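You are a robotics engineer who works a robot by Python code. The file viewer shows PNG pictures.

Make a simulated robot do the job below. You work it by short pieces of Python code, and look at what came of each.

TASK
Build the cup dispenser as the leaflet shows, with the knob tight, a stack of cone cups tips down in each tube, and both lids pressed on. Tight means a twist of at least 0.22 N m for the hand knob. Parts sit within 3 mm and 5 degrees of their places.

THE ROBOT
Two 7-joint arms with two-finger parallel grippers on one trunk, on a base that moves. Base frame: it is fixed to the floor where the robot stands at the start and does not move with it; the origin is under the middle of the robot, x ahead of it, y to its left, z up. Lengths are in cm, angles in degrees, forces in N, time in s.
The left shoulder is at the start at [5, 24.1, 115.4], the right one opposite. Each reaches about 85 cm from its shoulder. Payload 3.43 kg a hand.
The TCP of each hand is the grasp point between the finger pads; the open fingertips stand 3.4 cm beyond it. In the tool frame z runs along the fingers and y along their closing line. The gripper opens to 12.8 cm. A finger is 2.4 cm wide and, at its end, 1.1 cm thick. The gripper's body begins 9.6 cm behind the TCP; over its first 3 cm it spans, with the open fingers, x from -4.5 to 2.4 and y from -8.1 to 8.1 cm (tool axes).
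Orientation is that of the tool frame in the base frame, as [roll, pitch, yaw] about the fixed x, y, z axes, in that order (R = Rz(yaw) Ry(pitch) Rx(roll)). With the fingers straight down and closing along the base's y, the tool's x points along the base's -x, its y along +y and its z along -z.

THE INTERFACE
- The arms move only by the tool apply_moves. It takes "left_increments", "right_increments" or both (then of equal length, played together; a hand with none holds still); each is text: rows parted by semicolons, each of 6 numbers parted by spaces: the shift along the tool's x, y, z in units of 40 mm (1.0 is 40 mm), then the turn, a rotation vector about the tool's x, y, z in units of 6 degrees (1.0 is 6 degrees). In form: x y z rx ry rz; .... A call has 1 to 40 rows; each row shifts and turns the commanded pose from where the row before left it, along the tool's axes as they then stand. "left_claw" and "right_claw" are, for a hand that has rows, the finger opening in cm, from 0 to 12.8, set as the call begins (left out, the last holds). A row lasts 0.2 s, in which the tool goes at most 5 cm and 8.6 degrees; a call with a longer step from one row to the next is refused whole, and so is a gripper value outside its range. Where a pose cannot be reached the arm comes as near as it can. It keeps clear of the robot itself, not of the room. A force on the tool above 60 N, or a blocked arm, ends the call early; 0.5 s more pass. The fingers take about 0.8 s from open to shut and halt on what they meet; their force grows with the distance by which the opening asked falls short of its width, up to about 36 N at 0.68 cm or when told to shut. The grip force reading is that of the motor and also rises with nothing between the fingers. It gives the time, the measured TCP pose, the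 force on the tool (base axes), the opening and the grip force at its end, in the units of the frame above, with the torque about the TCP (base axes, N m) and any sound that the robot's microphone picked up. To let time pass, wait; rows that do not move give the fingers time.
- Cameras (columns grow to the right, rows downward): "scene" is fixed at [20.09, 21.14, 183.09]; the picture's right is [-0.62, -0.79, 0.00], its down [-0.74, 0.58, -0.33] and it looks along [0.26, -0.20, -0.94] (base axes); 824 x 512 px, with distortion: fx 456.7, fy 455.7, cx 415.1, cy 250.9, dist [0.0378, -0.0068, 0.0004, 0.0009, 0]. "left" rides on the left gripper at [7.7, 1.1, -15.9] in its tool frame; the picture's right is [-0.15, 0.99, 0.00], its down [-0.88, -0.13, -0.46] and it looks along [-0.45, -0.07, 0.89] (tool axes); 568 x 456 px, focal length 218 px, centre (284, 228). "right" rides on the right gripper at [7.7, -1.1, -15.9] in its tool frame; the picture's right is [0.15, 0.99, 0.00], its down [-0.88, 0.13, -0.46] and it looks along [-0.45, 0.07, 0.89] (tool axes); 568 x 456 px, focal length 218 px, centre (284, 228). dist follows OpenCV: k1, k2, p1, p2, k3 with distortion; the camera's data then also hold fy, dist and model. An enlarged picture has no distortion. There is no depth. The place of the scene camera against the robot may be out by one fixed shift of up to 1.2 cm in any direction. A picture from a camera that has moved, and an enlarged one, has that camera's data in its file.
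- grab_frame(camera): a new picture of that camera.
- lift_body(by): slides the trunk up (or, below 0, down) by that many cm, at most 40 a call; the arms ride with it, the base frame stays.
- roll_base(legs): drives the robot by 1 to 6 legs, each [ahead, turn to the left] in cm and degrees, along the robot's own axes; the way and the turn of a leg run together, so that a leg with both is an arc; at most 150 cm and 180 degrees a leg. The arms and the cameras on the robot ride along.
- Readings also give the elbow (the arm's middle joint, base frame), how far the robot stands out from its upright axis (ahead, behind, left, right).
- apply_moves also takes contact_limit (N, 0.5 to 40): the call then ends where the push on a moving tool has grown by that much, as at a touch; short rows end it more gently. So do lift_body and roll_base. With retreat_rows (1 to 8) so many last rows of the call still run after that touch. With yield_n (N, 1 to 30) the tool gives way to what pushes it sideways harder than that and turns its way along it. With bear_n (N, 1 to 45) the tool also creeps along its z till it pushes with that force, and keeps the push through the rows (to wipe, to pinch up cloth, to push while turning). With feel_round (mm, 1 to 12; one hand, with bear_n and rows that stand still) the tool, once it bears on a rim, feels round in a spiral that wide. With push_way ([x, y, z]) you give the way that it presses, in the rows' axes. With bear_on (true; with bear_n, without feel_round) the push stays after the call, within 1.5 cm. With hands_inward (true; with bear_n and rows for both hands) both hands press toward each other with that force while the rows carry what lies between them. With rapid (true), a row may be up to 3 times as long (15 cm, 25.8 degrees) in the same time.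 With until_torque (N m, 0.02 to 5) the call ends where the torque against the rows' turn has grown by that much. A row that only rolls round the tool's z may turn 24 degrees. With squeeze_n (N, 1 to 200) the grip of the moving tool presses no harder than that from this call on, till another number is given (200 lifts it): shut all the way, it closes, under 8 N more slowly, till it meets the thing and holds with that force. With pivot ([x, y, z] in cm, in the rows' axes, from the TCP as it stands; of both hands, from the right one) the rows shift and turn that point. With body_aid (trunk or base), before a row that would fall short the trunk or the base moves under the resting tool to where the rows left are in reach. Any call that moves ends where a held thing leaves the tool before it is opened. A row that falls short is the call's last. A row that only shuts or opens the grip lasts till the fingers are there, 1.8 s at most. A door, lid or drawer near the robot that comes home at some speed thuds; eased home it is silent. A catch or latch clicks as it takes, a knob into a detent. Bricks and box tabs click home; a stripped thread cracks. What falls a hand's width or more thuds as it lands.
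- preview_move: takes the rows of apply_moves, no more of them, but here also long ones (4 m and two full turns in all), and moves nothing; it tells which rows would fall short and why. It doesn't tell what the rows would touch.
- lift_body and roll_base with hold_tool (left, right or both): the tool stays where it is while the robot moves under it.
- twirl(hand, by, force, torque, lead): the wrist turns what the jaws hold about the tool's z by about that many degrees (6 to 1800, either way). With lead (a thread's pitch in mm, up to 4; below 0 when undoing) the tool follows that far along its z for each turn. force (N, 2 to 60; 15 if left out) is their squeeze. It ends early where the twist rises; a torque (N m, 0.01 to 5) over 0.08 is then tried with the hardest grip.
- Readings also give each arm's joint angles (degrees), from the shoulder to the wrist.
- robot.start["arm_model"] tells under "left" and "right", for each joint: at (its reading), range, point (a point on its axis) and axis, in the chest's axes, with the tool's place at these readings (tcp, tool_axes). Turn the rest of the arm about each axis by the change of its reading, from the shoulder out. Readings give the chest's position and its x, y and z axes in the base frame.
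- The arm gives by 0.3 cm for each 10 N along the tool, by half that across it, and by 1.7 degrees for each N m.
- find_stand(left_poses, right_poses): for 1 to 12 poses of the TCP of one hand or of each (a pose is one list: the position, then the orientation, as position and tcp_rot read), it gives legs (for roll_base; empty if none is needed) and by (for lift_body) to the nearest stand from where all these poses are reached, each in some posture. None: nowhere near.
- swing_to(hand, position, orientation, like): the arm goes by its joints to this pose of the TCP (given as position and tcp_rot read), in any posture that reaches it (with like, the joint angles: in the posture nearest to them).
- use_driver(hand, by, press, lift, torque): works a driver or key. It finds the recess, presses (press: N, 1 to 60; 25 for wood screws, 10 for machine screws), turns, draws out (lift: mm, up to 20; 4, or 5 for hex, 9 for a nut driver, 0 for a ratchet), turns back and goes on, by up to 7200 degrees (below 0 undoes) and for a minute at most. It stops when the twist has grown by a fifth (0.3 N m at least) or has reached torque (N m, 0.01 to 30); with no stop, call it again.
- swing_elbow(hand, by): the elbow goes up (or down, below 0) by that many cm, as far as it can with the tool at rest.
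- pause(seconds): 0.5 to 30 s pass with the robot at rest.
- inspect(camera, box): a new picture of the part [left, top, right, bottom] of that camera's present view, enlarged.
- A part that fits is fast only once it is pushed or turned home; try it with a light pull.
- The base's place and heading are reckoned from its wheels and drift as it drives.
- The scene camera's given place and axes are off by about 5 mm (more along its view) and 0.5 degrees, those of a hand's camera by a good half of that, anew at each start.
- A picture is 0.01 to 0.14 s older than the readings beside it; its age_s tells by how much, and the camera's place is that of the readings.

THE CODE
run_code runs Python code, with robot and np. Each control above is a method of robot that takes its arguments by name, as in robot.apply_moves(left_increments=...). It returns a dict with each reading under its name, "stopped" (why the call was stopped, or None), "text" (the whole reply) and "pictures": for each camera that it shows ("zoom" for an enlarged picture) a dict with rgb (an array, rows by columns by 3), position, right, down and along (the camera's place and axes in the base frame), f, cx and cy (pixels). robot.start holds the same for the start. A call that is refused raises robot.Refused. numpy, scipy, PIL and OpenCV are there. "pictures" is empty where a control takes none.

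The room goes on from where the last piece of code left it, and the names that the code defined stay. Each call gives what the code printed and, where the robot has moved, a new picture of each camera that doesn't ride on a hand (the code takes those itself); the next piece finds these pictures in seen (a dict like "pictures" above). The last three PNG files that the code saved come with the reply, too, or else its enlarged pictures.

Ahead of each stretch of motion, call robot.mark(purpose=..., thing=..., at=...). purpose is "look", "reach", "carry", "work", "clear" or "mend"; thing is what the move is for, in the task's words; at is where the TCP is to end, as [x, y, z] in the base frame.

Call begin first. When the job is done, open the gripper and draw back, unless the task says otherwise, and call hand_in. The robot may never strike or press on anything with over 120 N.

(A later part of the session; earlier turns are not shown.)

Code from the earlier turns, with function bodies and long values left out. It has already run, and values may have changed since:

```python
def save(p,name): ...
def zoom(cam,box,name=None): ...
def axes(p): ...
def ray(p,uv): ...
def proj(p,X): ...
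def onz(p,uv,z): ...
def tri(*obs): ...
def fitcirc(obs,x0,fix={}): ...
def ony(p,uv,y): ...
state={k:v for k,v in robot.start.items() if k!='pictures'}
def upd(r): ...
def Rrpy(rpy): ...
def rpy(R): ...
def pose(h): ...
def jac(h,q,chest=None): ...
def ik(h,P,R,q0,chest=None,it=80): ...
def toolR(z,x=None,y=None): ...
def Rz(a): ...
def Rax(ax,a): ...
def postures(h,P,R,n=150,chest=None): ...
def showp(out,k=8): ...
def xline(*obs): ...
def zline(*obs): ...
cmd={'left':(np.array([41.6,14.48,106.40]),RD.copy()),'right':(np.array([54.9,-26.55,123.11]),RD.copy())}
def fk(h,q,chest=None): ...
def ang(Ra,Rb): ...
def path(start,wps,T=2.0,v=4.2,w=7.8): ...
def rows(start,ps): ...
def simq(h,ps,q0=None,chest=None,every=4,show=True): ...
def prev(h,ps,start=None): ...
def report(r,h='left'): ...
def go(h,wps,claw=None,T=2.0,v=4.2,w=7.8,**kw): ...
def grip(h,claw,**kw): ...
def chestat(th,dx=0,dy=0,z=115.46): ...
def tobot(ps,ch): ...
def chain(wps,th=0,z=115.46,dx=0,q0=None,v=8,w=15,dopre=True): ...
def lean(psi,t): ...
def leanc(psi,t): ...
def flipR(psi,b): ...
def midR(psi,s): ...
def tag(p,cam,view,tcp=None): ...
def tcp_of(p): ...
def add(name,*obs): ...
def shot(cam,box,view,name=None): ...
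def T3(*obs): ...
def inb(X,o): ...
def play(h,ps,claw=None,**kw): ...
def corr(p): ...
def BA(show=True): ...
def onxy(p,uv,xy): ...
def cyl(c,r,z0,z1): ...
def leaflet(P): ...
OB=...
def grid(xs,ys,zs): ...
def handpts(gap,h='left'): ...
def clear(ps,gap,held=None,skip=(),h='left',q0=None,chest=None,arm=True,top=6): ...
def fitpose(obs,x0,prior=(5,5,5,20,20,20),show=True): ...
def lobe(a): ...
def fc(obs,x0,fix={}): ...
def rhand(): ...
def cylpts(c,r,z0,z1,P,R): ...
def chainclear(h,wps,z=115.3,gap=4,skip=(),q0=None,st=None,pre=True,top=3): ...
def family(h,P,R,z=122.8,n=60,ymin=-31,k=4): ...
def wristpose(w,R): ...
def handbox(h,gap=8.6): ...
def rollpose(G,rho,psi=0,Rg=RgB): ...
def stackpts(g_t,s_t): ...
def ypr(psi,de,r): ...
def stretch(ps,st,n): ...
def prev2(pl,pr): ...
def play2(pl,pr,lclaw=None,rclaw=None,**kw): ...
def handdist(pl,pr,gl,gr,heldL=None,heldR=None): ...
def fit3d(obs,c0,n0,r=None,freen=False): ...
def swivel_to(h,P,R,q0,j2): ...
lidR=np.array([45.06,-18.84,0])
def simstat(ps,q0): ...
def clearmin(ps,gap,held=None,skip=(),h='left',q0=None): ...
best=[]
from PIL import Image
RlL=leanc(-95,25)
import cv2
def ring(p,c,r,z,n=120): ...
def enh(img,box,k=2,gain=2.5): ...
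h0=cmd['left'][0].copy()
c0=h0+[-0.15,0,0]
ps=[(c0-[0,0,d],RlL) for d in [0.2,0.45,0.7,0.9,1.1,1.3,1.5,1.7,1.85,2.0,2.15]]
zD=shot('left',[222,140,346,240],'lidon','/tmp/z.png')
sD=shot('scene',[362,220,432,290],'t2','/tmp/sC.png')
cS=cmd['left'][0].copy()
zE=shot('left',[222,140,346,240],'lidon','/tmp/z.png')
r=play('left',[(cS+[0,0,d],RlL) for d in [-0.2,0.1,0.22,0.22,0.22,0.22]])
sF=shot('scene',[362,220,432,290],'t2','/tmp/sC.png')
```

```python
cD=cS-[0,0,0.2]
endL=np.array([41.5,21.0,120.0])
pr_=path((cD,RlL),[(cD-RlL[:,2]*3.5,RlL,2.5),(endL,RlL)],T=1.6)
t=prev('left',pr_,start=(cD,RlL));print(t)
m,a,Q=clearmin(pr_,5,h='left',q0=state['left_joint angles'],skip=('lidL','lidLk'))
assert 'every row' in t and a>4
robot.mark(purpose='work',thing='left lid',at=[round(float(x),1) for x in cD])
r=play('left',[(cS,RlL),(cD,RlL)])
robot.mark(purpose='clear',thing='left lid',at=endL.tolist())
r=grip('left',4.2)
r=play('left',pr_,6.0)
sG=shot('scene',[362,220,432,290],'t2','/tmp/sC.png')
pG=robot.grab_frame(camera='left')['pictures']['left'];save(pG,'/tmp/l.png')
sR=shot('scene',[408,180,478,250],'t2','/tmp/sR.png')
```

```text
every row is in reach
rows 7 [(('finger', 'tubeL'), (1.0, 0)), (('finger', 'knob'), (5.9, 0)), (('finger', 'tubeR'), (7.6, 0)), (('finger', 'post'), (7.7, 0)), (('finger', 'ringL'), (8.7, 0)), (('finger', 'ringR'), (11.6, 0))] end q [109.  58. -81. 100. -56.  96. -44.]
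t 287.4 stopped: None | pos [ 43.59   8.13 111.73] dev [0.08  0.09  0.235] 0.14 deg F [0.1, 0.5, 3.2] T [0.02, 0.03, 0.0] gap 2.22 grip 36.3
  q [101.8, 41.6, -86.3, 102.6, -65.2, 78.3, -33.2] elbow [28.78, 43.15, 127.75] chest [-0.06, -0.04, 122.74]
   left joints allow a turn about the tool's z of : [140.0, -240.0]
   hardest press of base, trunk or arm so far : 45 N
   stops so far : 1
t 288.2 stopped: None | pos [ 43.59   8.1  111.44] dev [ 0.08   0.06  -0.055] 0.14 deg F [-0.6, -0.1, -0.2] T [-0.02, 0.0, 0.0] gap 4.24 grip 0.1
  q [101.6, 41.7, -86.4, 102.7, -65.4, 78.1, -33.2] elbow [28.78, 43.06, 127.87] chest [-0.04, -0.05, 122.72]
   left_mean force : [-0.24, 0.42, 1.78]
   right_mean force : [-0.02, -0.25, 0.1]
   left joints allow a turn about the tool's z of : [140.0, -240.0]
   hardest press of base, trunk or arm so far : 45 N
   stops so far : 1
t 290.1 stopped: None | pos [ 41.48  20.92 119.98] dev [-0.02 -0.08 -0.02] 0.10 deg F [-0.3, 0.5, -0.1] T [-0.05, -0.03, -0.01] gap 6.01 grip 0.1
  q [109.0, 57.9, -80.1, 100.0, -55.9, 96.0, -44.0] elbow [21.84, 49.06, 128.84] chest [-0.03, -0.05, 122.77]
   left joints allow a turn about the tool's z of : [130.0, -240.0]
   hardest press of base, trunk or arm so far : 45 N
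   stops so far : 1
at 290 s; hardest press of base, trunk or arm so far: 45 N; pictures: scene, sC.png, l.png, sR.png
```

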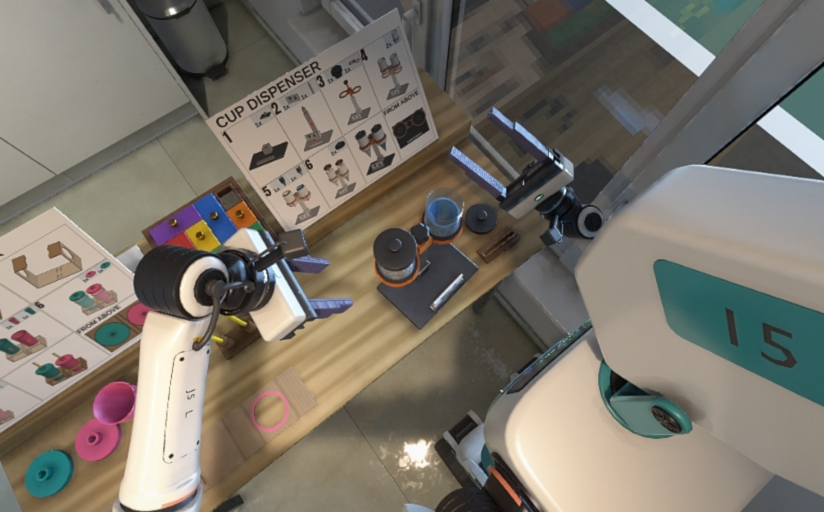

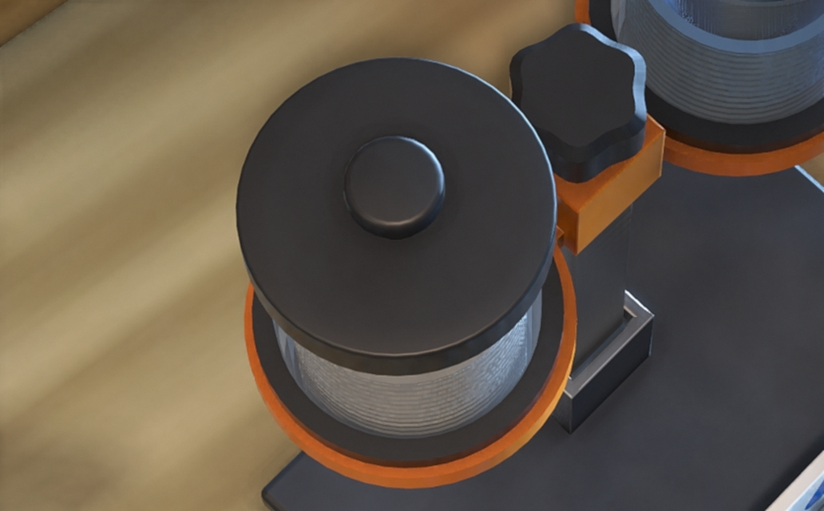

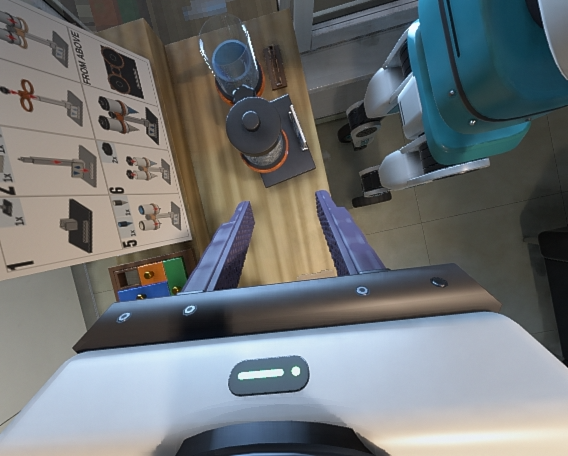

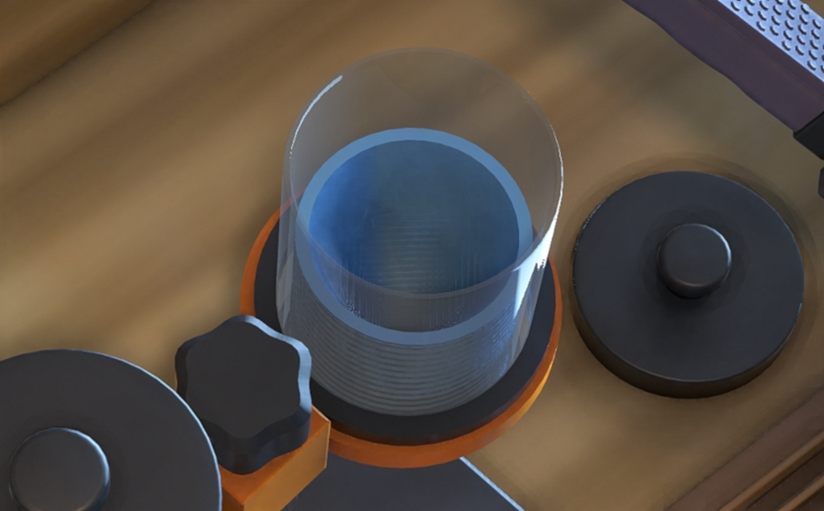

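```python
rimR=[(428,48),(362,61),(307,105),(285,167),(493,64),(543,107),(564,172),(548,233),(493,284),(428,298),(362,285),(307,238)]
print('tube R',fc([(sR,rimR)],[44.9,-5.1,107.5,3.5],{'z':107.5}))
lr=[(690,171),(620,191),(576,250),(770,198),(803,275),(780,345),(700,381),(620,355)]
print('lid R',fc([(sR,lr)],[45,-18.8,81.5,3.8],{'z':81.5}))
rimG=[(393,57),(300,83),(250,143),(237,205),(490,86),(540,142),(556,210),(520,300),(460,343),(393,354),(320,338),(262,283)]
print('lid L',fc([(sG,rimG)],[43.4,7.1,107.7,3.8],{'r':3.79}),fc([(sG,rimG)],[43.4,7.1,107.7,3.8],{'z':107.75}))
OB['lidL']=cyl((43.48,7.11),3.85,106.3,107.9);OB['lidLk']=cyl((43.48,7.11),1.2,107.9,109.4)
qR=state['right_joint angles'];print(qR,cmd['right'][0],pose('right')[0])
Rl=ypr(2,26,0);Pl=np.array([lidR[0],lidR[1],83.3])-Rl[:,2]*2.5;prel=Pl-Rl[:,2]*1.5+[0,0,3]
pr1=path(cmd['right'],[wristpose([23,-24,101],ypr(16,4,66)),(prel+[-0.5,0,1.5],Rl),(prel,Rl,2)],T=1.8)
print(prev('right',pr1));m,a,Q=clearmin(pr1,6,h='right',q0=qR);print(m,a,simstat(pr1,qR)[1])
for (p,R),q in zip(pr1,Q):print(np.round(p,1),np.round(q),np.round(fk('right',q)[2][3],1),np.round(fk('right',q)[2][5],1))
print(best[:4])
```

```text
tube R (array([ 44.886,  -5.235, 107.5  ,   3.463]), 0.023)
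lid R (array([ 45.123, -18.989,  81.5  ,   3.813]), 0.063)
lid L (array([ 43.346,   7.268, 108.36 ,   3.79 ]), 0.043) (array([ 43.536,   7.153, 107.75 ,   3.821]), 0.043)
[-11.8, 5.8, -5.0, 132.2, 92.2, -14.9, 38.8] [ 46.17 -14.11 116.29] [ 46.14 -14.24 116.17]
every row is in reach
rows 20 [(('finger', 'lidRk'), (3.1, 19)), (('finger', 'tubeR'), (3.8, 1)), (('finger', 'lidR'), (3.9, 19)), (('finger', 'ringR'), (4.1, 11)), (('finger', 'holder'), (5.0, 19)), (('finger', 'table'), (5.2, 19))] end q [-31.  -2.  -9. 131. -12. -36.   6.]
3.1 5.3 {'ymin': np.float64(-29.5), 'j6min': 15, 'j6max': 38, 'j4': 135, 'err': 0.01, 'end': array([-31.,  -2.,  -9., 131., -12., -36.,   6.])}
[ 46.2 -14.2 115.7] [-12.   7.  -5. 132.  91. -15.  39.] [  0.3 -27.6  92.2] [ 27.2 -23.4 105.1]
[ 46.1 -14.6 114. ] [-14.   9.  -4. 133.  85. -15.  40.] [ -0.4 -28.8  92.5] [ 26.7 -24.1 104.7]
[ 46. -15. 112.] [-16.  10.  -3. 133.  78. -16.  42.] [ -1.4 -29.5  92.8] [ 26.  -24.8 104.2]
[ 46.  -15.4 110. ] [-18.  10.  -2. 133.  70. -18.  43.] [ -2.3 -29.3  93. ] [ 25.4 -25.2 103.8]
[ 45.9 -15.8 108. ] [-19.   9.  -1. 133.  64. -20.  42.] [ -3.2 -28.8  93.2] [ 24.8 -25.4 103.4]
[ 45.8 -16.2 106. ] [-21.   7.  -1. 134.  57. -22.  41.] [ -4.  -28.1  93.3] [ 24.3 -25.4 103. ]
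[ 45.8 -16.6 103.9] [-22.   6.  -0. 134.  51. -24.  39.] [ -4.8 -27.3  93.4] [ 23.8 -25.2 102.5]
[ 45.7 -17.  101.9] [-23.   4.  -0. 133.  44. -25.  36.] [ -5.4 -26.2  93.6] [ 23.4 -24.8 101.9]
[ 45.6 -17.4 100. ] [-24.   2.  -1. 133.  38. -26.  33.] [ -6.  -25.2  93.7] [ 23.1 -24.3 101.3]
[ 45.2 -17.6  98.6] [-25.   1.  -1. 133.  33. -28.  31.] [ -6.5 -24.9  93.9] [ 22.7 -24.1 101.1]
[ 44.7 -17.8  97.5] [-26.   2.  -1. 134.  28. -30.  28.] [ -6.9 -25.2  94.1] [ 22.3 -24.  101.2]
[ 44.2 -18.   96.4] [-27.   2.  -2. 134.  24. -32.  25.] [ -7.3 -25.3  94.2] [ 21.9 -23.9 101.3]
[ 43.7 -18.1  95.3] [-28.   2.  -3. 135.  19. -34.  22.] [ -7.7 -25.3  94.4] [ 21.5 -23.5 101.4]
[ 43.2 -18.3  94.2] [-28.   2.  -4. 135.  14. -35.  19.] [ -8.  -25.1  94.6] [ 21.2 -23.  101.3]
[ 42.7 -18.4  93.1] [-29.   2.  -5. 135.   8. -37.  16.] [ -8.4 -24.9  94.7] [ 20.8 -22.4 101.2]
[ 42.1 -18.6  92. ] [-30.   1.  -6. 135.   2. -38.  13.] [ -8.8 -24.4  94.9] [ 20.5 -21.7 100.9]
[ 41.6 -18.8  90.9] [-31.  -0.  -8. 135.  -4. -38.  10.] [ -9.2 -23.9  95.1] [ 20.2 -20.9 100.6]
[ 41.2 -18.9  89.8] [-32.  -1.  -9. 134.  -9. -38.   7.] [ -9.6 -23.2  95.3] [ 20.  -20.1  99.9]
[ 41.3 -19.   88.6] [-32.  -2.  -9. 132. -12. -37.   6.] [ -9.6 -22.9  95.3] [ 20.1 -19.7  98.9]
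[ 41.5 -19.   88.1] [-31.  -2.  -9. 131. -12. -36.   6.] [ -9.5 -22.9  95.3] [ 20.3 -19.7  98.4]
[(np.float64(-23.1), 26, 2, 48.35039629191526, [(array([ 42.814, -18.918,  87.396]), array([[-0.438, -0.035,  0.898],
       [-0.015,  0.999,  0.031],
       [-0.899,  0.   , -0.438]]), 2.5), (array([ 52.393, -18.513, 101.912]), array([[-0.438,  0.001,  0.899],
       [ 0.   ,  1.   , -0.001],
       [-0.899,  0.   , -0.438]])), (array([ 54.157, -15.425, 113.5  ]), array([[-0.433, -0.162,  0.887],
       [-0.071,  0.987,  0.145],
       [-0.899,  0.   , -0.438]])), (array([ 43.357,  -6.789, 113.296]), array([[-0.291, -0.747,  0.597],
       [-0.328,  0.665,  0.672],
       [-0.899,  0.   , -0.438]])), (array([ 43.357,  -6.789, 112.296]), array([[-0.291, -0.747,  0.597],
       [-0.328,  0.665,  0.672],
       [-0.899,  0.   , -0.438]]), 1)], {'ymin': np.float64(-23.1), 'j6min': 32, 'j6max': 105, 'j4': 141, 'err': 0.01, 'end': array([  22.,   -3.,   -2.,  141.,   40., -104.,  -14.])}), (np.float64(-23.2), 26, -4, 50.33652298184067, [(array([ 42.818, -18.683,  87.396]), array([[-0.437,  0.07 ,  0.897],
       [ 0.031,  0.998, -0.063],
       [-0.899,  0.   , -0.438]]), 2.5), (array([ 48.383, -16.314,  98.363]), array([[-0.435,  0.124,  0.892],
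       [ 0.054,  0.992, -0.111],
       [-0.899,  0.   , -0.438]])), (array([ 51.431, -14.69 , 113.5  ]), array([[-0.433, -0.16 ,  0.887],
       [-0.07 ,  0.987,  0.144],
       [-0.899,  0.   , -0.438]])), (array([ 43.416,  -6.84 , 113.296]), array([[-0.28 , -0.77 ,  0.574],
       [-0.337,  0.638,  0.692],
       [-0.899,  0.   , -0.438]])), (array([ 43.416,  -6.84 , 112.296]), array([[-0.28 , -0.77 ,  0.574],
       [-0.337,  0.638,  0.692],
       [-0.899,  0.   , -0.438]]), 1)], {'ymin': np.float64(-23.2), 'j6min': 34, 'j6max': 106, 'j4': 141, 'err': 0.01, 'end': array([  23.,   -3.,   -1.,  139.,   43., -105.,  -15.])}), (np.float64(-23.4), 26, 2, 50.94466900763318, [(array([ 42.814, -18.918,  87.396]), array([[-0.438, -0.035,  0.898],
       [-0.015,  0.999,  0.031],
       [-0.899,  0.   , -0.438]]), 2.5), (array([ 51.605, -19.293, 102.316]), array([[-0.438,  0.045,  0.898],
       [ 0.02 ,  0.999, -0.041],
       [-0.899,  0.   , -0.438]])), (array([ 54.881, -14.383, 113.5  ]), array([[-0.436, -0.11 ,  0.893],
       [-0.048,  0.994,  0.099],
       [-0.899,  0.   , -0.438]])), (array([ 43.434,  -6.855, 113.296]), array([[-0.276, -0.777,  0.566],
       [-0.34 ,  0.63 ,  0.698],
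       [-0.899,  0.   , -0.438]])), (array([ 43.434,  -6.855, 112.296]), array([[-0.276, -0.777,  0.566],
       [-0.34 ,  0.63 ,  0.698],
       [-0.899,  0.   , -0.438]]), 1)], {'ymin': np.float64(-23.4), 'j6min': 32, 'j6max': 105, 'j4': 139, 'err': 0.01, 'end': array([  23.,   -1.,   -1.,  139.,   44., -104.,  -14.])}), (np.float64(-23.6), 26, 2, 49.968121575749066, [(array([ 42.814, -18.918,  87.396]), array([[-0.438, -0.035,  0.898],
       [-0.015,  0.999,  0.031],
       [-0.899,  0.   , -0.438]]), 2.5), (array([ 52.144, -17.568, 102.043]), array([[-0.438,  0.007,  0.899],
       [ 0.003,  1.   , -0.007],
       [-0.899,  0.   , -0.438]])), (array([ 53.536, -11.627, 113.5  ]), array([[-0.427, -0.231,  0.875],
       [-0.101,  0.973,  0.207],
       [-0.899,  0.   , -0.438]])), (array([ 43.405,  -6.83 , 113.296]), array([[-0.282, -0.766,  0.578],
       [-0.336,  0.643,  0.688],
       [-0.899,  0.   , -0.438]])), (array([ 43.405,  -6.83 , 112.296]), array([[-0.282, -0.766,  0.578],
       [-0.336,  0.643,  0.688],
       [-0.899,  0.   , -0.438]]), 1)], {'ymin': np.float64(-23.6), 'j6min': 32, 'j6max': 104, 'j4': 140, 'err': 0.01, 'end': array([  23.,   -1.,   -2.,  140.,   43., -103.,  -13.])})]
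at 290 s; hardest press of base, trunk or arm so far: 45 N; pictures: scene
```

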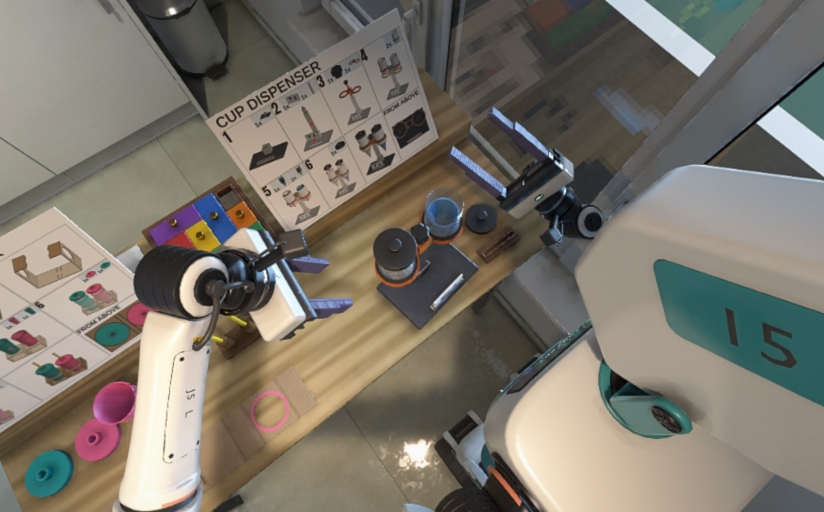

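```python
assert m>2 and a>4.5 and simstat(pr1,qR)[1]['ymin']>-31
robot.mark(purpose='reach',thing='right lid',at=[round(float(x),1) for x in Pl])
r=play('right',pr1[:9],6.0)
e=np.array(r['right_elbow']);print('elbow model',fk('right',Q[8])[2][3],'real',e)
if not r['stopped'] and e[1]>-29:
    m2,a2,Q2=clearmin(pr1[9:],6,h='right',q0=r['right_joint angles']);t=prev('right',pr1[9:])
    if a2>4.5 and 'every row' in t: r=play('right',pr1[9:],5.0)
pA=tag(robot.grab_frame(camera='right')['pictures']['right'],'right','lidpreR');save(pA,'/tmp/r.png')
uv=proj(corr(pA),np.array([lidR[0],lidR[1],82.]));print(uv)
zA=shot('right',[int(uv[0]-62),int(uv[1]-50),int(uv[0]+62),int(uv[1]+50)],'lidpreR','/tmp/z.png')
sA=shot('scene',[445,180,525,255],'t2','/tmp/sR.png')
```

```text
t 292.3 stopped: None | pos [ 45.65 -17.28 100.07] dev [0.057 0.093 0.064] 0.07 deg F [0.9, 0.2, 0.6] T [-0.02, 0.02, 0.02] gap 5.98 grip 0.0
  q [-24.3, 1.9, -0.7, 133.0, 37.2, -26.5, 34.0] elbow [-5.92, -25.41, 93.62] chest [-0.03, -0.04, 122.77]
   right joints allow a turn about the tool's z of : [10.0, -340.0]
   hardest press of base, trunk or arm so far : 45 N
   stops so far : 1
elbow model [ -6.013 -25.186  93.729] real [ -5.92 -25.41  93.62]
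rows 11 [(('finger', 'lidRk'), (3.1, 10)), (('finger', 'lidR'), (3.9, 10)), (('finger', 'ringR'), (4.1, 2)), (('finger', 'tubeR'), (4.9, 3)), (('finger', 'holder'), (5.0, 10)), (('finger', 'table'), (5.2, 10))] end q [-31.  -1.  -9. 131. -12. -36.   7.]
t 294.9 stopped: None | pos [ 41.39 -18.97  88.17] dev [-0.077 -0.005  0.117] 0.31 deg F [0.3, -0.8, 0.9] T [-0.04, -0.03, -0.01] gap 5.01 grip 0.1
  q [-31.3, -0.3, -9.4, 130.9, -12.5, -36.3, 7.9] elbow [-9.18, -23.59, 95.26] chest [-0.03, -0.05, 122.73]
   right joints allow a turn about the tool's z of : [0.0, -300.0]
   hardest press of base, trunk or arm so far : 45 N
   stops so far : 1
[289.821 157.897]
at 295 s; hardest press of base, trunk or arm so far: 45 N; pictures: scene, r.png, z.png, sR.png
```

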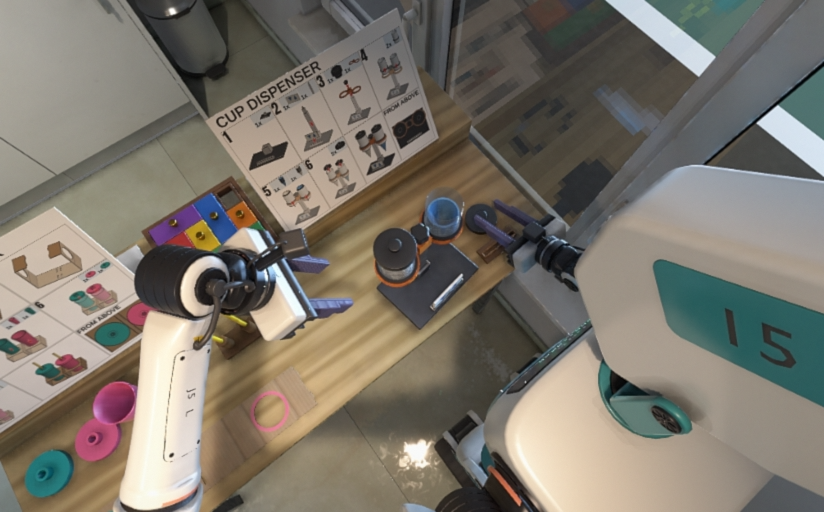

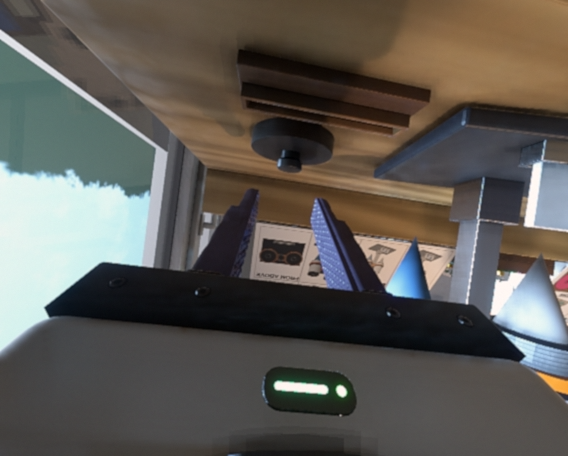

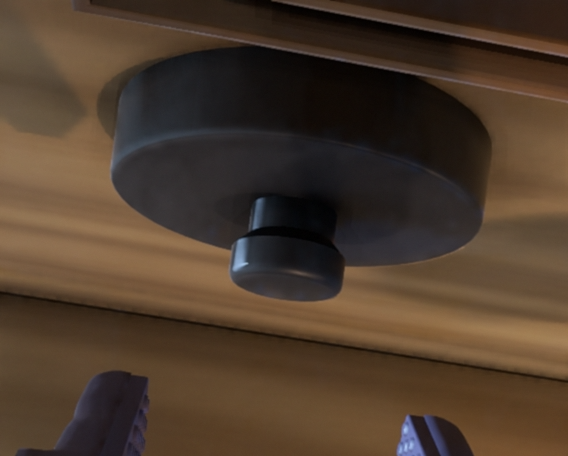

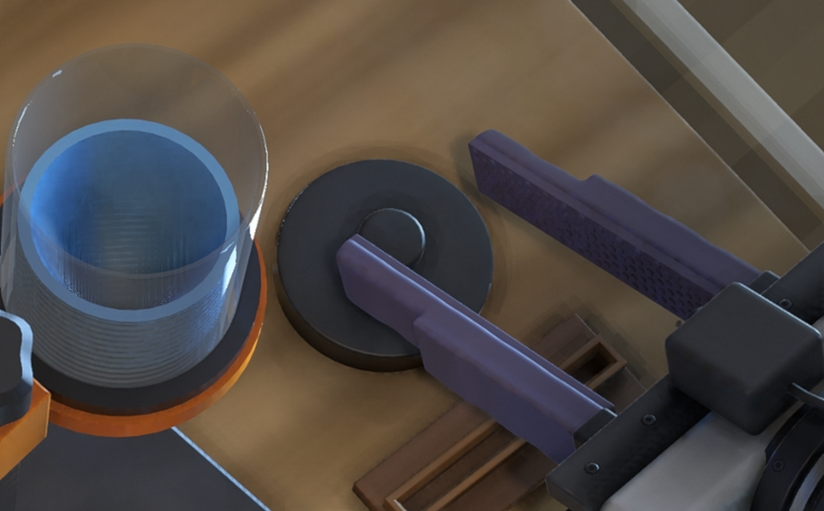

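```python
rim=[(112,170),(150,140),(220,130),(300,134),(380,147),(450,175),(484,212),(450,253),(390,265),(220,245),(160,221),(125,198)]
print('rim',fc([(zA,rim)],[45.1,-18.9,81.5,3.8],{'z':81.5}),fc([(zA,rim)],[45.1,-18.9,81.5,3.8],{'r':3.79}))
lr=[(385,159),(320,177),(280,235),(455,185),(493,258),(380,356),(320,334),(287,294)]
print('scene',fc([(sA,lr)],[45,-18.8,81.5,3.8],{'z':81.5}))
print('tcp pic',tcp_of(zA)[0],tcp_of(corr(zA))[0],pose('right')[0],cmd['right'][0])
for nm,(P_,R_) in dict(read=pose('right'),pic=tcp_of(zA),cmd=cmd['right']).items():
    print(nm,[np.round(proj(corr(zA),P_+R_@np.array(v)),0) for v in [(1.2,-2.5,3.4),(1.2,2.5,3.4)]],[np.round(proj(corr(sA),P_+R_@np.array(v)),0) for v in [(-1.2,-2.5,3.4),(-1.2,2.5,3.4),(1.2,-2.5,3.4)]])
Pl=np.array([45.1,-18.92,83.3])-Rl[:,2]*2.5
pd=path(cmd['right'],[(Pl,Rl,2.0)],T=1.0);qR=state['right_joint angles']
print(prev('right',pd));m,a,Q=clearmin(pd,4.2,h='right',q0=qR)
heldR=cylpts((45.1,-18.92),3.85,80.25,81.6,Pl,Rl)
Rl2=ypr(51,26,0);Pl2=np.array([44.89,-5.22,83.3+28.0])-Rl2[:,2]*2.5
pc=path((Pl,Rl),[(Pl+[0,0,3],Rl,2.5),((51.6,-19.3,102.3),ypr(-2.6,26,0)),((54.9,-14.4,114.0),ypr(6.3,26,0)),(Pl2+[0,0,1],Rl2),(Pl2,Rl2,1)],T=1.8)
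print(prev('right',pd+pc));m2,a2,Q2=clearmin(pc,2.3,held=heldR,h='right',q0=Q[-1],skip=('lidR','lidRk',('held','table'),('finger','table')))
print(m2,a2,simstat(pc,Q[-1])[1])
for (p,R),q in zip(pc,Q2):print(np.round(p,1),np.round(q),np.round(fk('right',q)[2][3],1),np.round(fk('right',q)[2][5],1))
```

```text
rim (array([ 44.992, -18.667,  81.5  ,   3.868]), 0.042) (array([ 44.57 , -18.708,  81.64 ,   3.79 ]), 0.041)
scene (array([ 45.114, -18.913,  81.5  ,   3.825]), 0.013)
tcp pic [ 41.31  -18.928  88.257] [ 41.871 -18.919  88.386] [ 41.39 -18.97  88.17] [ 41.467 -18.965  88.053]
read [array([144., 378.]), array([393., 413.])] [array([467., 143.]), array([358., 230.]), array([477., 192.])]
pic [array([146., 382.]), array([395., 418.])] [array([468., 144.]), array([359., 232.]), array([478., 193.])]
cmd [array([144., 372.]), array([392., 408.])] [array([465., 143.]), array([356., 230.]), array([476., 192.])]
every row is in reach
rows 3 [(('finger', 'lidR'), (0.2, 2)), (('finger', 'lidRk'), (0.8, 1)), (('finger', 'table'), (1.6, 2)), (('finger', 'holder'), (2.4, 2)), (('body', 'holder'), (5.0, 2)), (('cam', 'table'), (5.7, 2))] end q [-29.  -1.  -8. 122. -13. -30.   9.]
every row is in reach
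rows 18 [(('held', 'tubeR'), (0.9, 17)), (('held', 'holder'), (1.8, 0)), (('body', 'tubeR'), (2.1, 7)), (('finger', 'tubeR'), (2.4, 17)), (('finger', 'holder'), (3.0, 0)), (('body', 'ringR'), (3.6, 5))] end q [  23.   -1.   -1.  139.   44. -104.  -15.]
0.9 2.1 {'ymin': np.float64(-23.6), 'j6min': 32, 'j6max': 105, 'j4': 139, 'err': 0.01, 'end': array([  23.,   -1.,   -1.,  139.,   44., -104.,  -15.])}
[ 42.9 -19.   85.1] [-29.  -1.  -9. 124. -13. -32.   9.] [ -8.2 -23.4  94.6] [ 21.6 -19.7  95.4]
[ 43.2 -19.   87.2] [-28.  -1.  -9. 127. -12. -36.   8.] [ -7.7 -23.3  94.4] [ 22.  -19.7  97.5]
[ 44.5 -19.1  90.2] [-24.  -2.  -9. 131. -12. -44.   7.] [ -5.7 -22.9  93.6] [ 23.3 -19.5 100.6]
[ 46.5 -19.1  93.6] [-17.  -3. -10. 133. -13. -52.   6.] [ -2.4 -22.2  92.6] [ 25.3 -19.2 104. ]
[ 48.5 -19.2  97. ] [-10.  -3. -11. 134. -14. -61.   7.] [  1.7 -22.2  91.9] [ 27.3 -18.8 107.3]
[ 50.4 -19.2 100.4] [ -1.  -3. -12. 134. -14. -70.   8.] [  6.2 -22.1  91.8] [ 29.2 -18.5 110.7]
[ 51.9 -18.6 103.8] [  7.  -3. -12. 133. -13. -77.   8.] [ 10.5 -22.1  92.2] [ 30.7 -18.1 114.1]
[ 53.  -17.2 107.2] [ 15.  -3. -13. 133. -11. -84.   7.] [ 14.6 -22.1  93.3] [ 31.8 -17.7 117.6]
[ 54.  -15.8 110.7] [ 23.  -3. -14. 131.  -8. -91.   7.] [ 18.7 -22.   94.9] [ 32.8 -17.2 121.1]
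[ 54.2 -14.4 113.2] [ 28.  -3. -14. 131.  -4. -95.   6.] [ 21.3 -22.1  96.4] [ 33.2 -17.2 123.6]
[ 52.9 -13.1 113.9] [ 29.  -3. -12. 133.   3. -97.   3.] [ 21.5 -22.3  96.5] [ 32.3 -18.3 124.2]
[ 51.1 -11.9 113.8] [ 27.  -2. -10. 136.  12. -99.  -1.] [ 20.9 -22.7  96.1] [ 31.3 -19.6 124.1]
[ 49.2 -10.7 113.7] [  26.   -2.   -7.  138.   20. -100.   -4.] [ 20.5 -23.1  95.8] [ 30.6 -20.9 124. ]
[ 47.3  -9.5 113.6] [  26.   -1.   -5.  139.   29. -102.   -7.] [ 20.1 -23.3  95.6] [ 30.2 -21.9 123.9]
[ 45.4  -8.2 113.5] [  25.   -1.   -3.  139.   37. -103.  -10.] [ 19.9 -23.4  95.5] [ 30.  -22.8 123.8]
[ 44.   -7.3 113.2] [  25.   -1.   -2.  139.   43. -105.  -13.] [ 19.7 -23.5  95.4] [ 30.1 -23.3 123.6]
[ 43.5  -7.  112.7] [  23.   -1.   -1.  139.   44. -104.  -14.] [ 19.1 -23.5  95.1] [ 30.1 -23.5 123. ]
[ 43.5  -7.  112.4] [  23.   -1.   -1.  139.   44. -104.  -15.] [ 18.8 -23.6  94.9] [ 30.1 -23.5 122.7]
at 295 s; hardest press of base, trunk or arm so far: 45 N; pictures: scene
```

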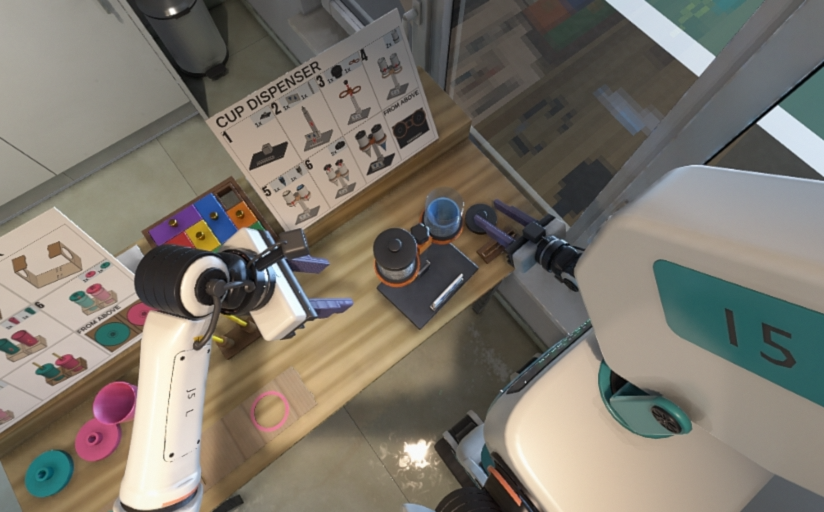

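```python
Pl=np.array([45.12,-18.86,83.28])-Rl[:,2]*2.5
pd=path(cmd['right'],[(Pl,Rl,1.6)],T=1.0)
robot.mark(purpose='reach',thing='right lid',at=[round(float(x),1) for x in Pl])
r=play('right',pd,4.2,contact_limit=4)
if not r['stopped']:
    r=grip('right',0.0,squeeze_n=200)
zB=shot('right',[222,140,346,240],'lidgripR','/tmp/z.png')
print(tcp_of(zB)[0])
sB=shot('scene',[445,180,525,255],'t2','/tmp/sB.png')
```

```text
t 297.0 stopped: None | pos [ 42.88 -18.93  84.33] dev [ 0.006  0.008 -0.046] 0.11 deg F [-0.1, -0.4, -0.6] T [-0.01, -0.01, 0.01] gap 4.35 grip 0.0
  q [-28.6, -0.1, -9.1, 122.4, -14.7, -30.6, 11.3] elbow [-8.35, -23.47, 94.64] chest [-0.03, -0.05, 122.73]
   right joints allow a turn about the tool's z of : [0.0, -300.0]
   hardest press of base, trunk or arm so far : 45 N
   stops so far : 1
t 298.0 stopped: None | pos [ 42.88 -18.93  84.33] dev [ 0.006  0.008 -0.046] 0.11 deg F [0.3, 0.4, -0.5] T [0.02, -0.02, 0.0] gap 2.22 grip 35.5
  q [-28.6, -0.1, -9.1, 122.4, -14.6, -30.6, 11.3] elbow [-8.35, -23.47, 94.64] chest [-0.03, -0.05, 122.73]
   left_mean force : [-0.01, -0.2, 0.12]
   right_mean force : [0.0, 0.13, -0.04]
   right joints allow a turn about the tool's z of : [0.0, -300.0]
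   hardest press of base, trunk or arm so far : 45 N
   stops so far : 1
[ 42.78  -18.851  84.678]
at 298 s; hardest press of base, trunk or arm so far: 45 N; pictures: scene, z.png, sB.png
```

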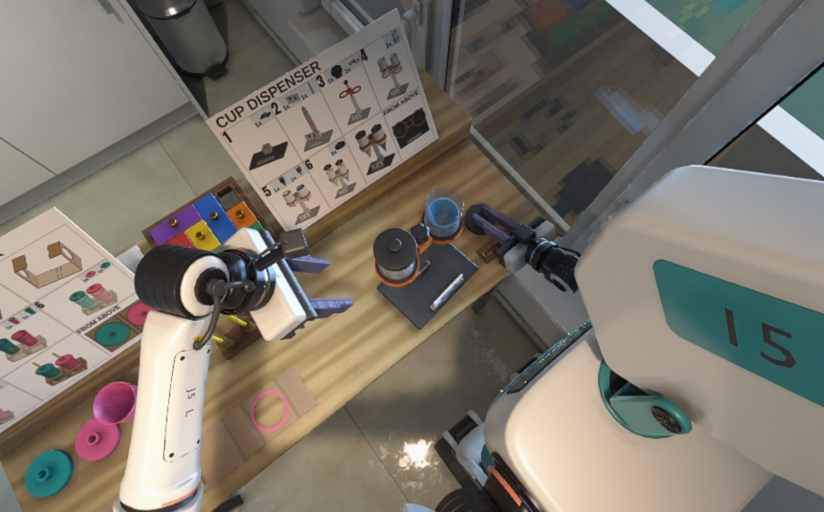

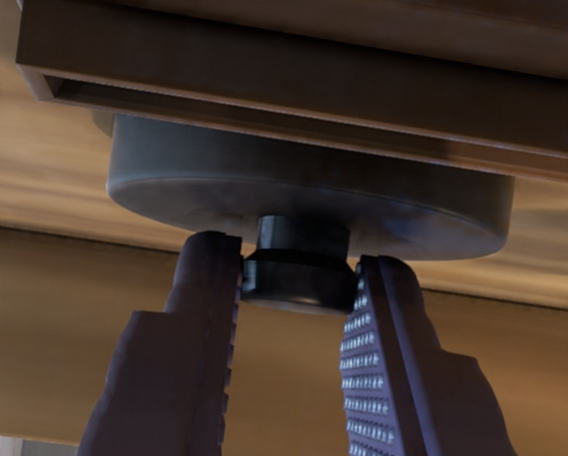

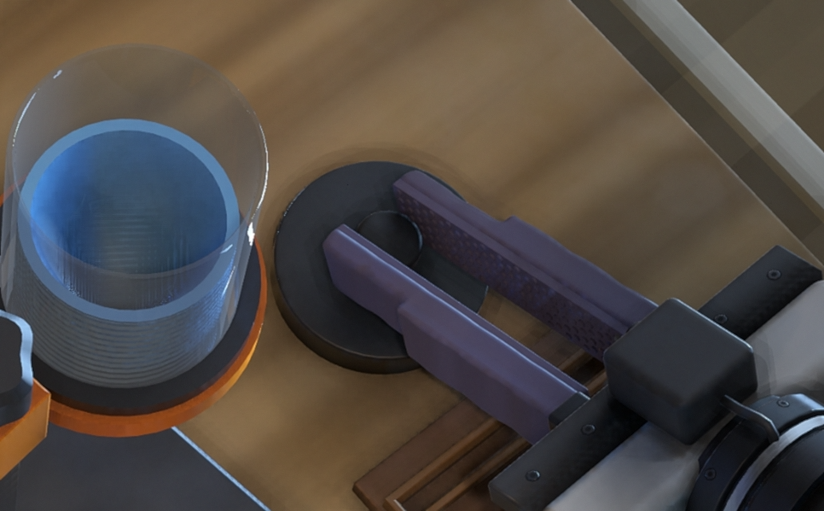

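```python
lr=[(382,161),(317,179),(277,237),(377,358),(317,336),(284,296),(488,287)]
cl=fc([(sB,lr)],[45,-18.8,81.5,3.8],{'z':81.5,'r':3.82});print('lid',cl)
Pg=cmd['right'][0].copy();lidc=cl[0][:2]
off=Rl.T@(np.r_[lidc,83.28]-Pg);print('offset in tool',off)
heldR=cylpts(lidc,3.85,80.25,81.6,Pg,Rl)
tR=np.array([44.87,-5.22,0])
Rl2=ypr(51,26,0);Pl2=np.array([tR[0],tR[1],83.28+28.0])-Rl2@off
pc=path(cmd['right'],[(Pg+[0,0,3],Rl,2.5),((51.6,-19.8,102.3),ypr(-2.6,26,0)),((54.3,-15.4,114.2),ypr(6.3,26,0)),(Pl2+[0,0,1.2],Rl2),(Pl2,Rl2,1)],T=1.8)
qR=state['right_joint angles'];t=prev('right',pc);print(t)
sk=('lidR','lidRk',('held','table'),('finger','table'))
m2,a2,Q2=clearmin(pc,2.3,held=heldR,h='right',q0=qR,skip=sk);st=simstat(pc,qR)[1];print(m2,a2,st)
others=tuple(k for k in OB if k not in('leaflet','shelf','window'))
m3,a3,_=clearmin(pc,2.3,held=heldR,h='right',q0=qR,skip=others)
print(handdist if 'handdist' in globals() else None)
ok='every row' in t and m2>0.7 and a2>2 and m3>3 and st['ymin']>-30
print(ok)
if ok:
    robot.mark(purpose='carry',thing='right lid',at=[round(float(x),1) for x in Pl2-[0,0,1.7]])
    r=play('right',pc)
    zC=shot('right',[222,140,346,240],'lidhovR','/tmp/z.png')
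    sC=shot('scene',[408,170,478,240],'t2','/tmp/sC.png')
    pC=tag(robot.grab_frame(camera='right')['pictures']['right'],'right','lidhovR');save(pC,'/tmp/r.png')
    print(tcp_of(zC)[0])
```

```text
lid (array([ 45.116, -18.776,  81.5  ,   3.82 ]), 0.013)
offset in tool [0.    0.084 2.499]
every row is in reach
rows 18 [(('held', 'tubeR'), (0.9, 17)), (('held', 'holder'), (1.8, 0)), (('finger', 'tubeR'), (2.4, 17)), (('body', 'tubeR'), (2.6, 6)), (('finger', 'holder'), (3.0, 0)), (('body', 'ringR'), (3.9, 4))] end q [  23.   -2.   -1.  139.   44. -104.  -16.]
0.9 2.6 {'ymin': np.float64(-24.0), 'j6min': 32, 'j6max': 106, 'j4': 139, 'err': 0.01, 'end': array([  23.,   -2.,   -1.,  139.,   44., -104.,  -16.])}
rows 18 [(('held', 'leaflet'), (8.9, 0)), (('held', 'shelf'), (10.4, 4)), (('elbow', 'window'), (10.8, 1)), (('upper', 'window'), (11.6, 0)), (('finger', 'leaflet'), (12.7, 0)), (('forearm', 'window'), (12.8, 1))] end q [  23.   -2.   -1.  139.   44. -104.  -16.]
<function handdist at 0x7f43f88cb380>
True
t 302.0 stopped: None | pos [ 43.4   -7.07 112.49] dev [-0.122 -0.051  0.114] 0.25 deg F [0.9, -0.2, -0.6] T [0.0, 0.0, -0.04] gap 2.22 grip 35.8
  q [23.1, 5.0, -3.9, 139.0, 47.2, -99.5, -10.1] elbow [18.81, -26.77, 95.08] chest [-0.03, -0.05, 122.71]
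   right joints allow a turn about the tool's z of : [70.0, -200.0]
   hardest press of base, trunk or arm so far : 45 N
   stops so far : 1
[ 43.462  -6.878 112.527]
at 302 s; hardest press of base, trunk or arm so far: 45 N; pictures: scene, z.png, sC.png, r.png
```

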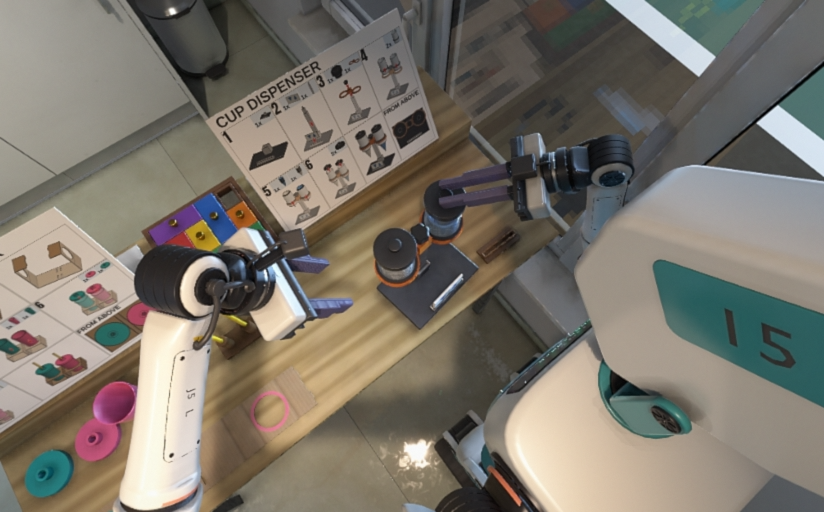

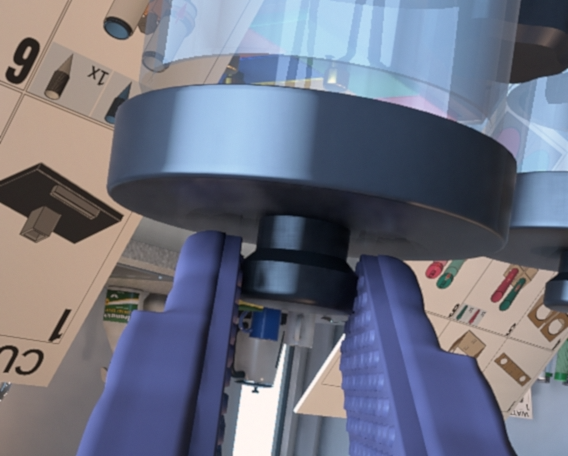

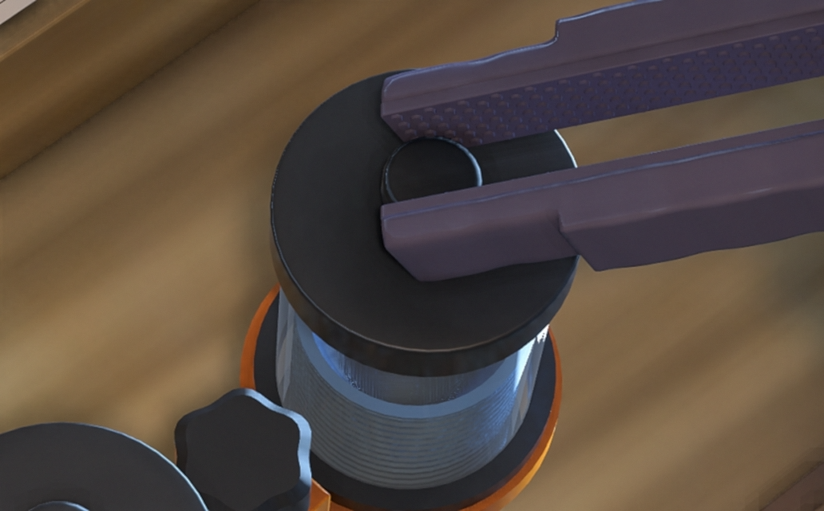

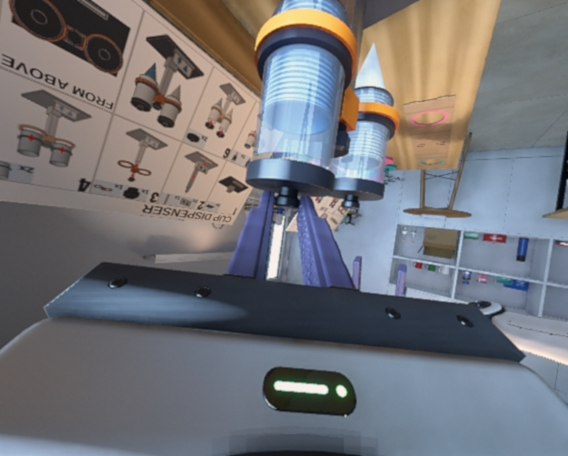

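```python
rimC=[(385,72),(330,97),(290,142),(272,205),(288,272),(330,321),(380,346),(425,351),(490,338),(545,303),(574,262),(558,132),(576,165)]
for fx in [{'z':109.55},{'r':3.8}]:print('lid scene',fc([(sC,rimC)],[44.9,-5.2,109.5,3.85],fx))
# the tube's ring / collar now, against the earlier picture
def lateral(p,uvs,c):
    # signed horizontal distance of the point c from each sight line
    o_=[]
    for uv in uvs:
        o,d=ray(corr(p),uv);d2=d[:2]/np.linalg.norm(d[:2]);o_.append(float(np.cross(d2,np.array(c[:2])-o[:2])))
    return np.round(o_,3)
c=(44.87,-5.22)
print('hand cam: tube edges',lateral(zC,[(140,82),(149,20),(513,130),(520,20)],c),'lid edges',lateral(zC,[(113,130),(107,180),(517,170),(508,235)],c))
pl_=tag(robot.grab_frame(camera='left')['pictures']['left'],'left','lv');uv=proj(corr(pl_),np.array([44.87,-5.22,107]));print(uv)
zl=shot('left',[int(uv[0]-50),max(0,int(uv[1]-36)),int(uv[0]+50),max(0,int(uv[1]-36))+80],'lv','/tmp/zl.png')
im=sC['rgb'].copy()
for u in ring(sC,c,3.8,109.55,48): cv2.circle(im,(int(round(u[0])),int(round(u[1]))),1,(255,0,0),-1)
Image.fromarray(im).save('/tmp/e.png')
```

```text
lid scene (array([ 44.941,  -5.181, 109.55 ,   3.812]), 0.037)
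lid scene (array([ 44.864,  -5.098, 109.78 ,   3.8  ]), 0.037)
hand cam: tube edges [ 3.33   3.32  -3.834 -3.678] lid edges [ 3.703  3.688 -4.009 -4.013]
[225.346  42.912]
at 302 s; hardest press of base, trunk or arm so far: 45 N; pictures: zl.png, e.png
```

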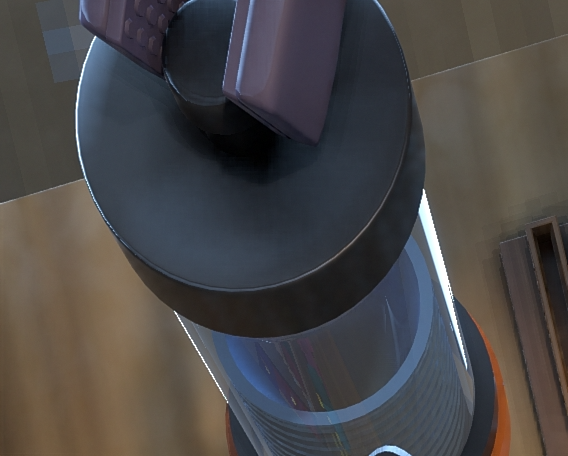

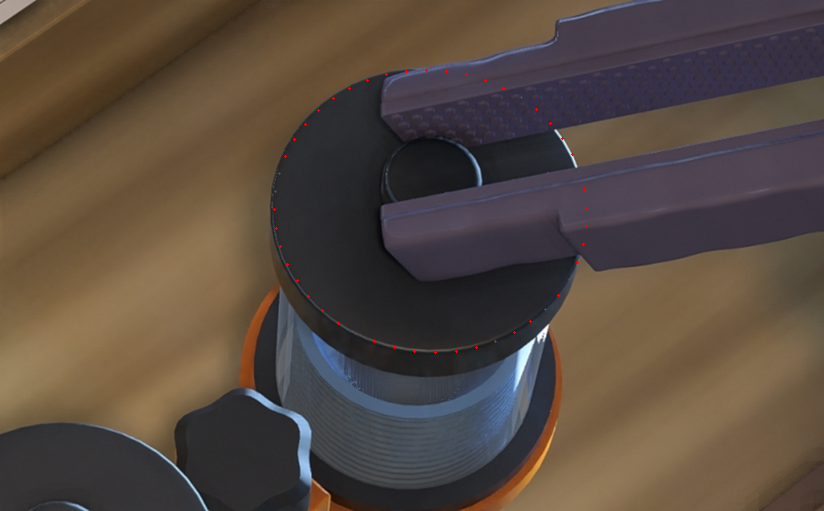

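```python
h0=cmd['right'][0].copy();c0=h0+[-0.06,-0.04,0]
robot.mark(purpose='carry',thing='right lid',at=[round(float(x),1) for x in c0-[0,0,1.8]])
ps=[(c0-[0,0,d],Rl2) for d in [0.25,0.5,0.75,0.95,1.15,1.35,1.55,1.7,1.85,2.0,2.15,2.3]]
print(prev('right',ps))
r=play('right',ps,contact_limit=5)
print('drop',h0[2]-cmd['right'][0][2])
zD=shot('right',[222,140,346,240],'lidonR','/tmp/z.png')
sD=shot('scene',[408,170,478,240],'t2','/tmp/sC.png')
print(tcp_of(zD)[0])
```

```text
every row is in reach
t 303.5 stopped: stopped in row 5 (right hand): the force on the tool changed by as much as was asked; the commanded pose now lies on the row's line, as far along as the tool got | pos [ 43.35  -7.03 111.76] dev [-0.112  0.029  1.684] 0.33 deg F [0.2, 0.9, 0.1] T [-0.01, -0.02, 0.02] gap 2.22 grip 35.3
  q [21.1, 5.3, -3.7, 139.3, 47.1, -97.9, -11.3] elbow [17.98, -26.77, 94.47] chest [-0.04, -0.05, 122.71]
   right joints allow a turn about the tool's z of : [60.0, -200.0]
   hardest press of base, trunk or arm so far : 45 N
   stops so far : 1
   stopped in row 5 (right hand) : the force on the tool changed by as much as was asked; the commanded pose now lies on the row's line, as far along as the tool got
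  cmd now [ 43.462  -7.059 111.838] fit 0.18
drop 0.5374999999999943
[ 43.344  -6.974 112.002]
at 303 s; hardest press of base, trunk or arm so far: 45 N; pictures: scene, z.png, sC.png
```

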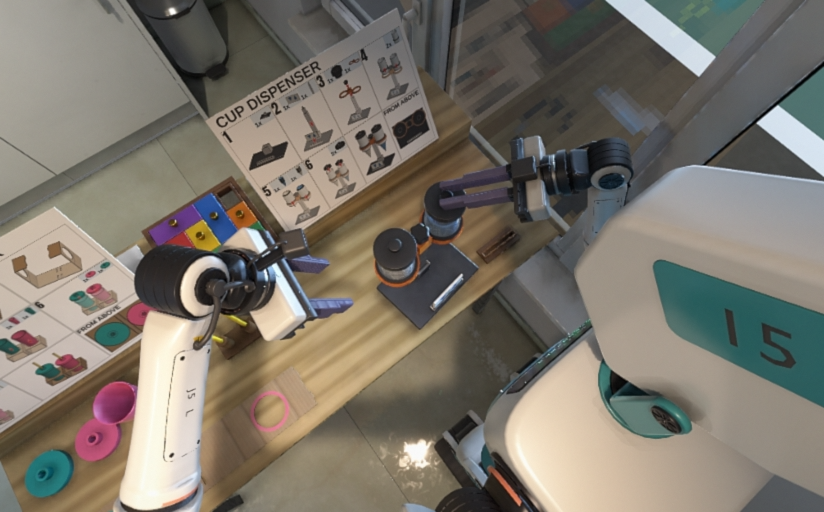

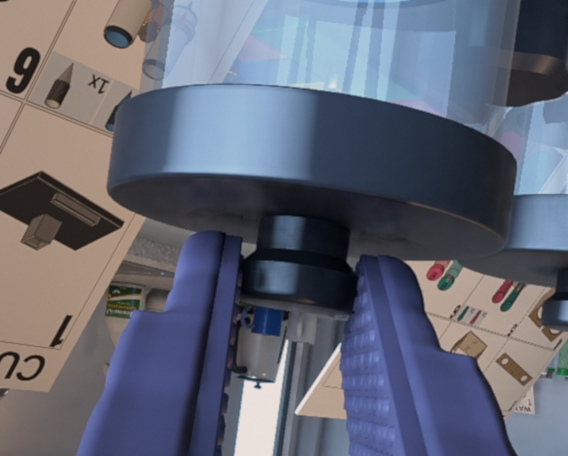

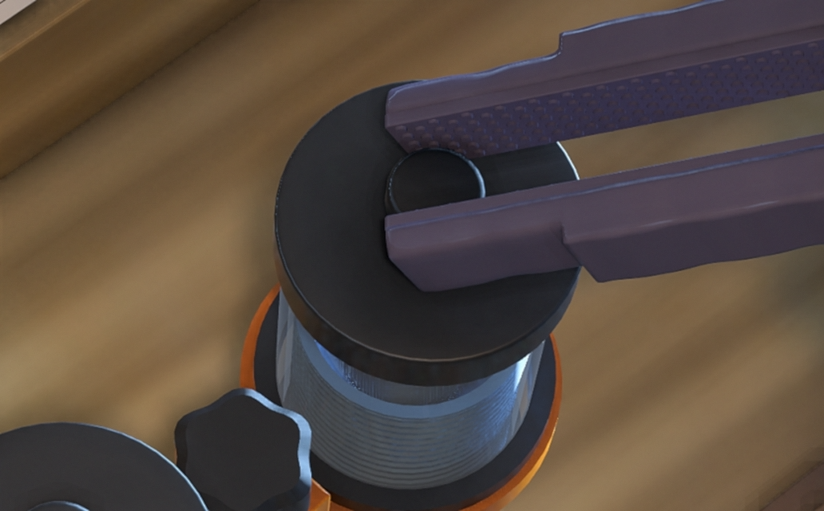

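```python
zl=shot('left',[175,10,275,90],'lv','/tmp/zl.png')
zr1=shot('right',[236,140,276,180],'lidonR');zr2=shot('right',[310,148,350,188],'lidonR')
Image.fromarray(np.hstack([zr1['rgb'],zr2['rgb']])).save('/tmp/e.png');print(zr1['rgb'].shape)
rimD=[(388,84),(333,108),(293,153),(276,216),(291,280),(333,330),(383,355),(428,360),(493,347),(548,312),(577,271),(560,143),(579,178)]
for fx in [{'z':108.9},{'r':3.8}]:print('lid scene',fc([(sD,rimD)],[44.9,-5.2,109.5,3.85],fx))
box=[250,20,600,330]
im=enh(sR['rgb'],box,3,3.0).copy()
for u in ring(sR,(44.87,-5.22),3.47,107.5,48): cv2.circle(im,(int(round((u[0]-box[0]+.5)*3-.5)),int(round((u[1]-box[1]+.5)*3-.5))),2,(255,0,0),-1)
Image.fromarray(im).save('/tmp/e2.png')
```

```text
(456, 568, 3)
lid scene (array([ 44.901,  -5.298, 108.9  ,   3.813]), 0.036)
lid scene (array([ 44.814,  -5.204, 109.162,   3.8  ]), 0.036)
at 303 s; hardest press of base, trunk or arm so far: 45 N; pictures: zl.png, e.png, e2.png
```

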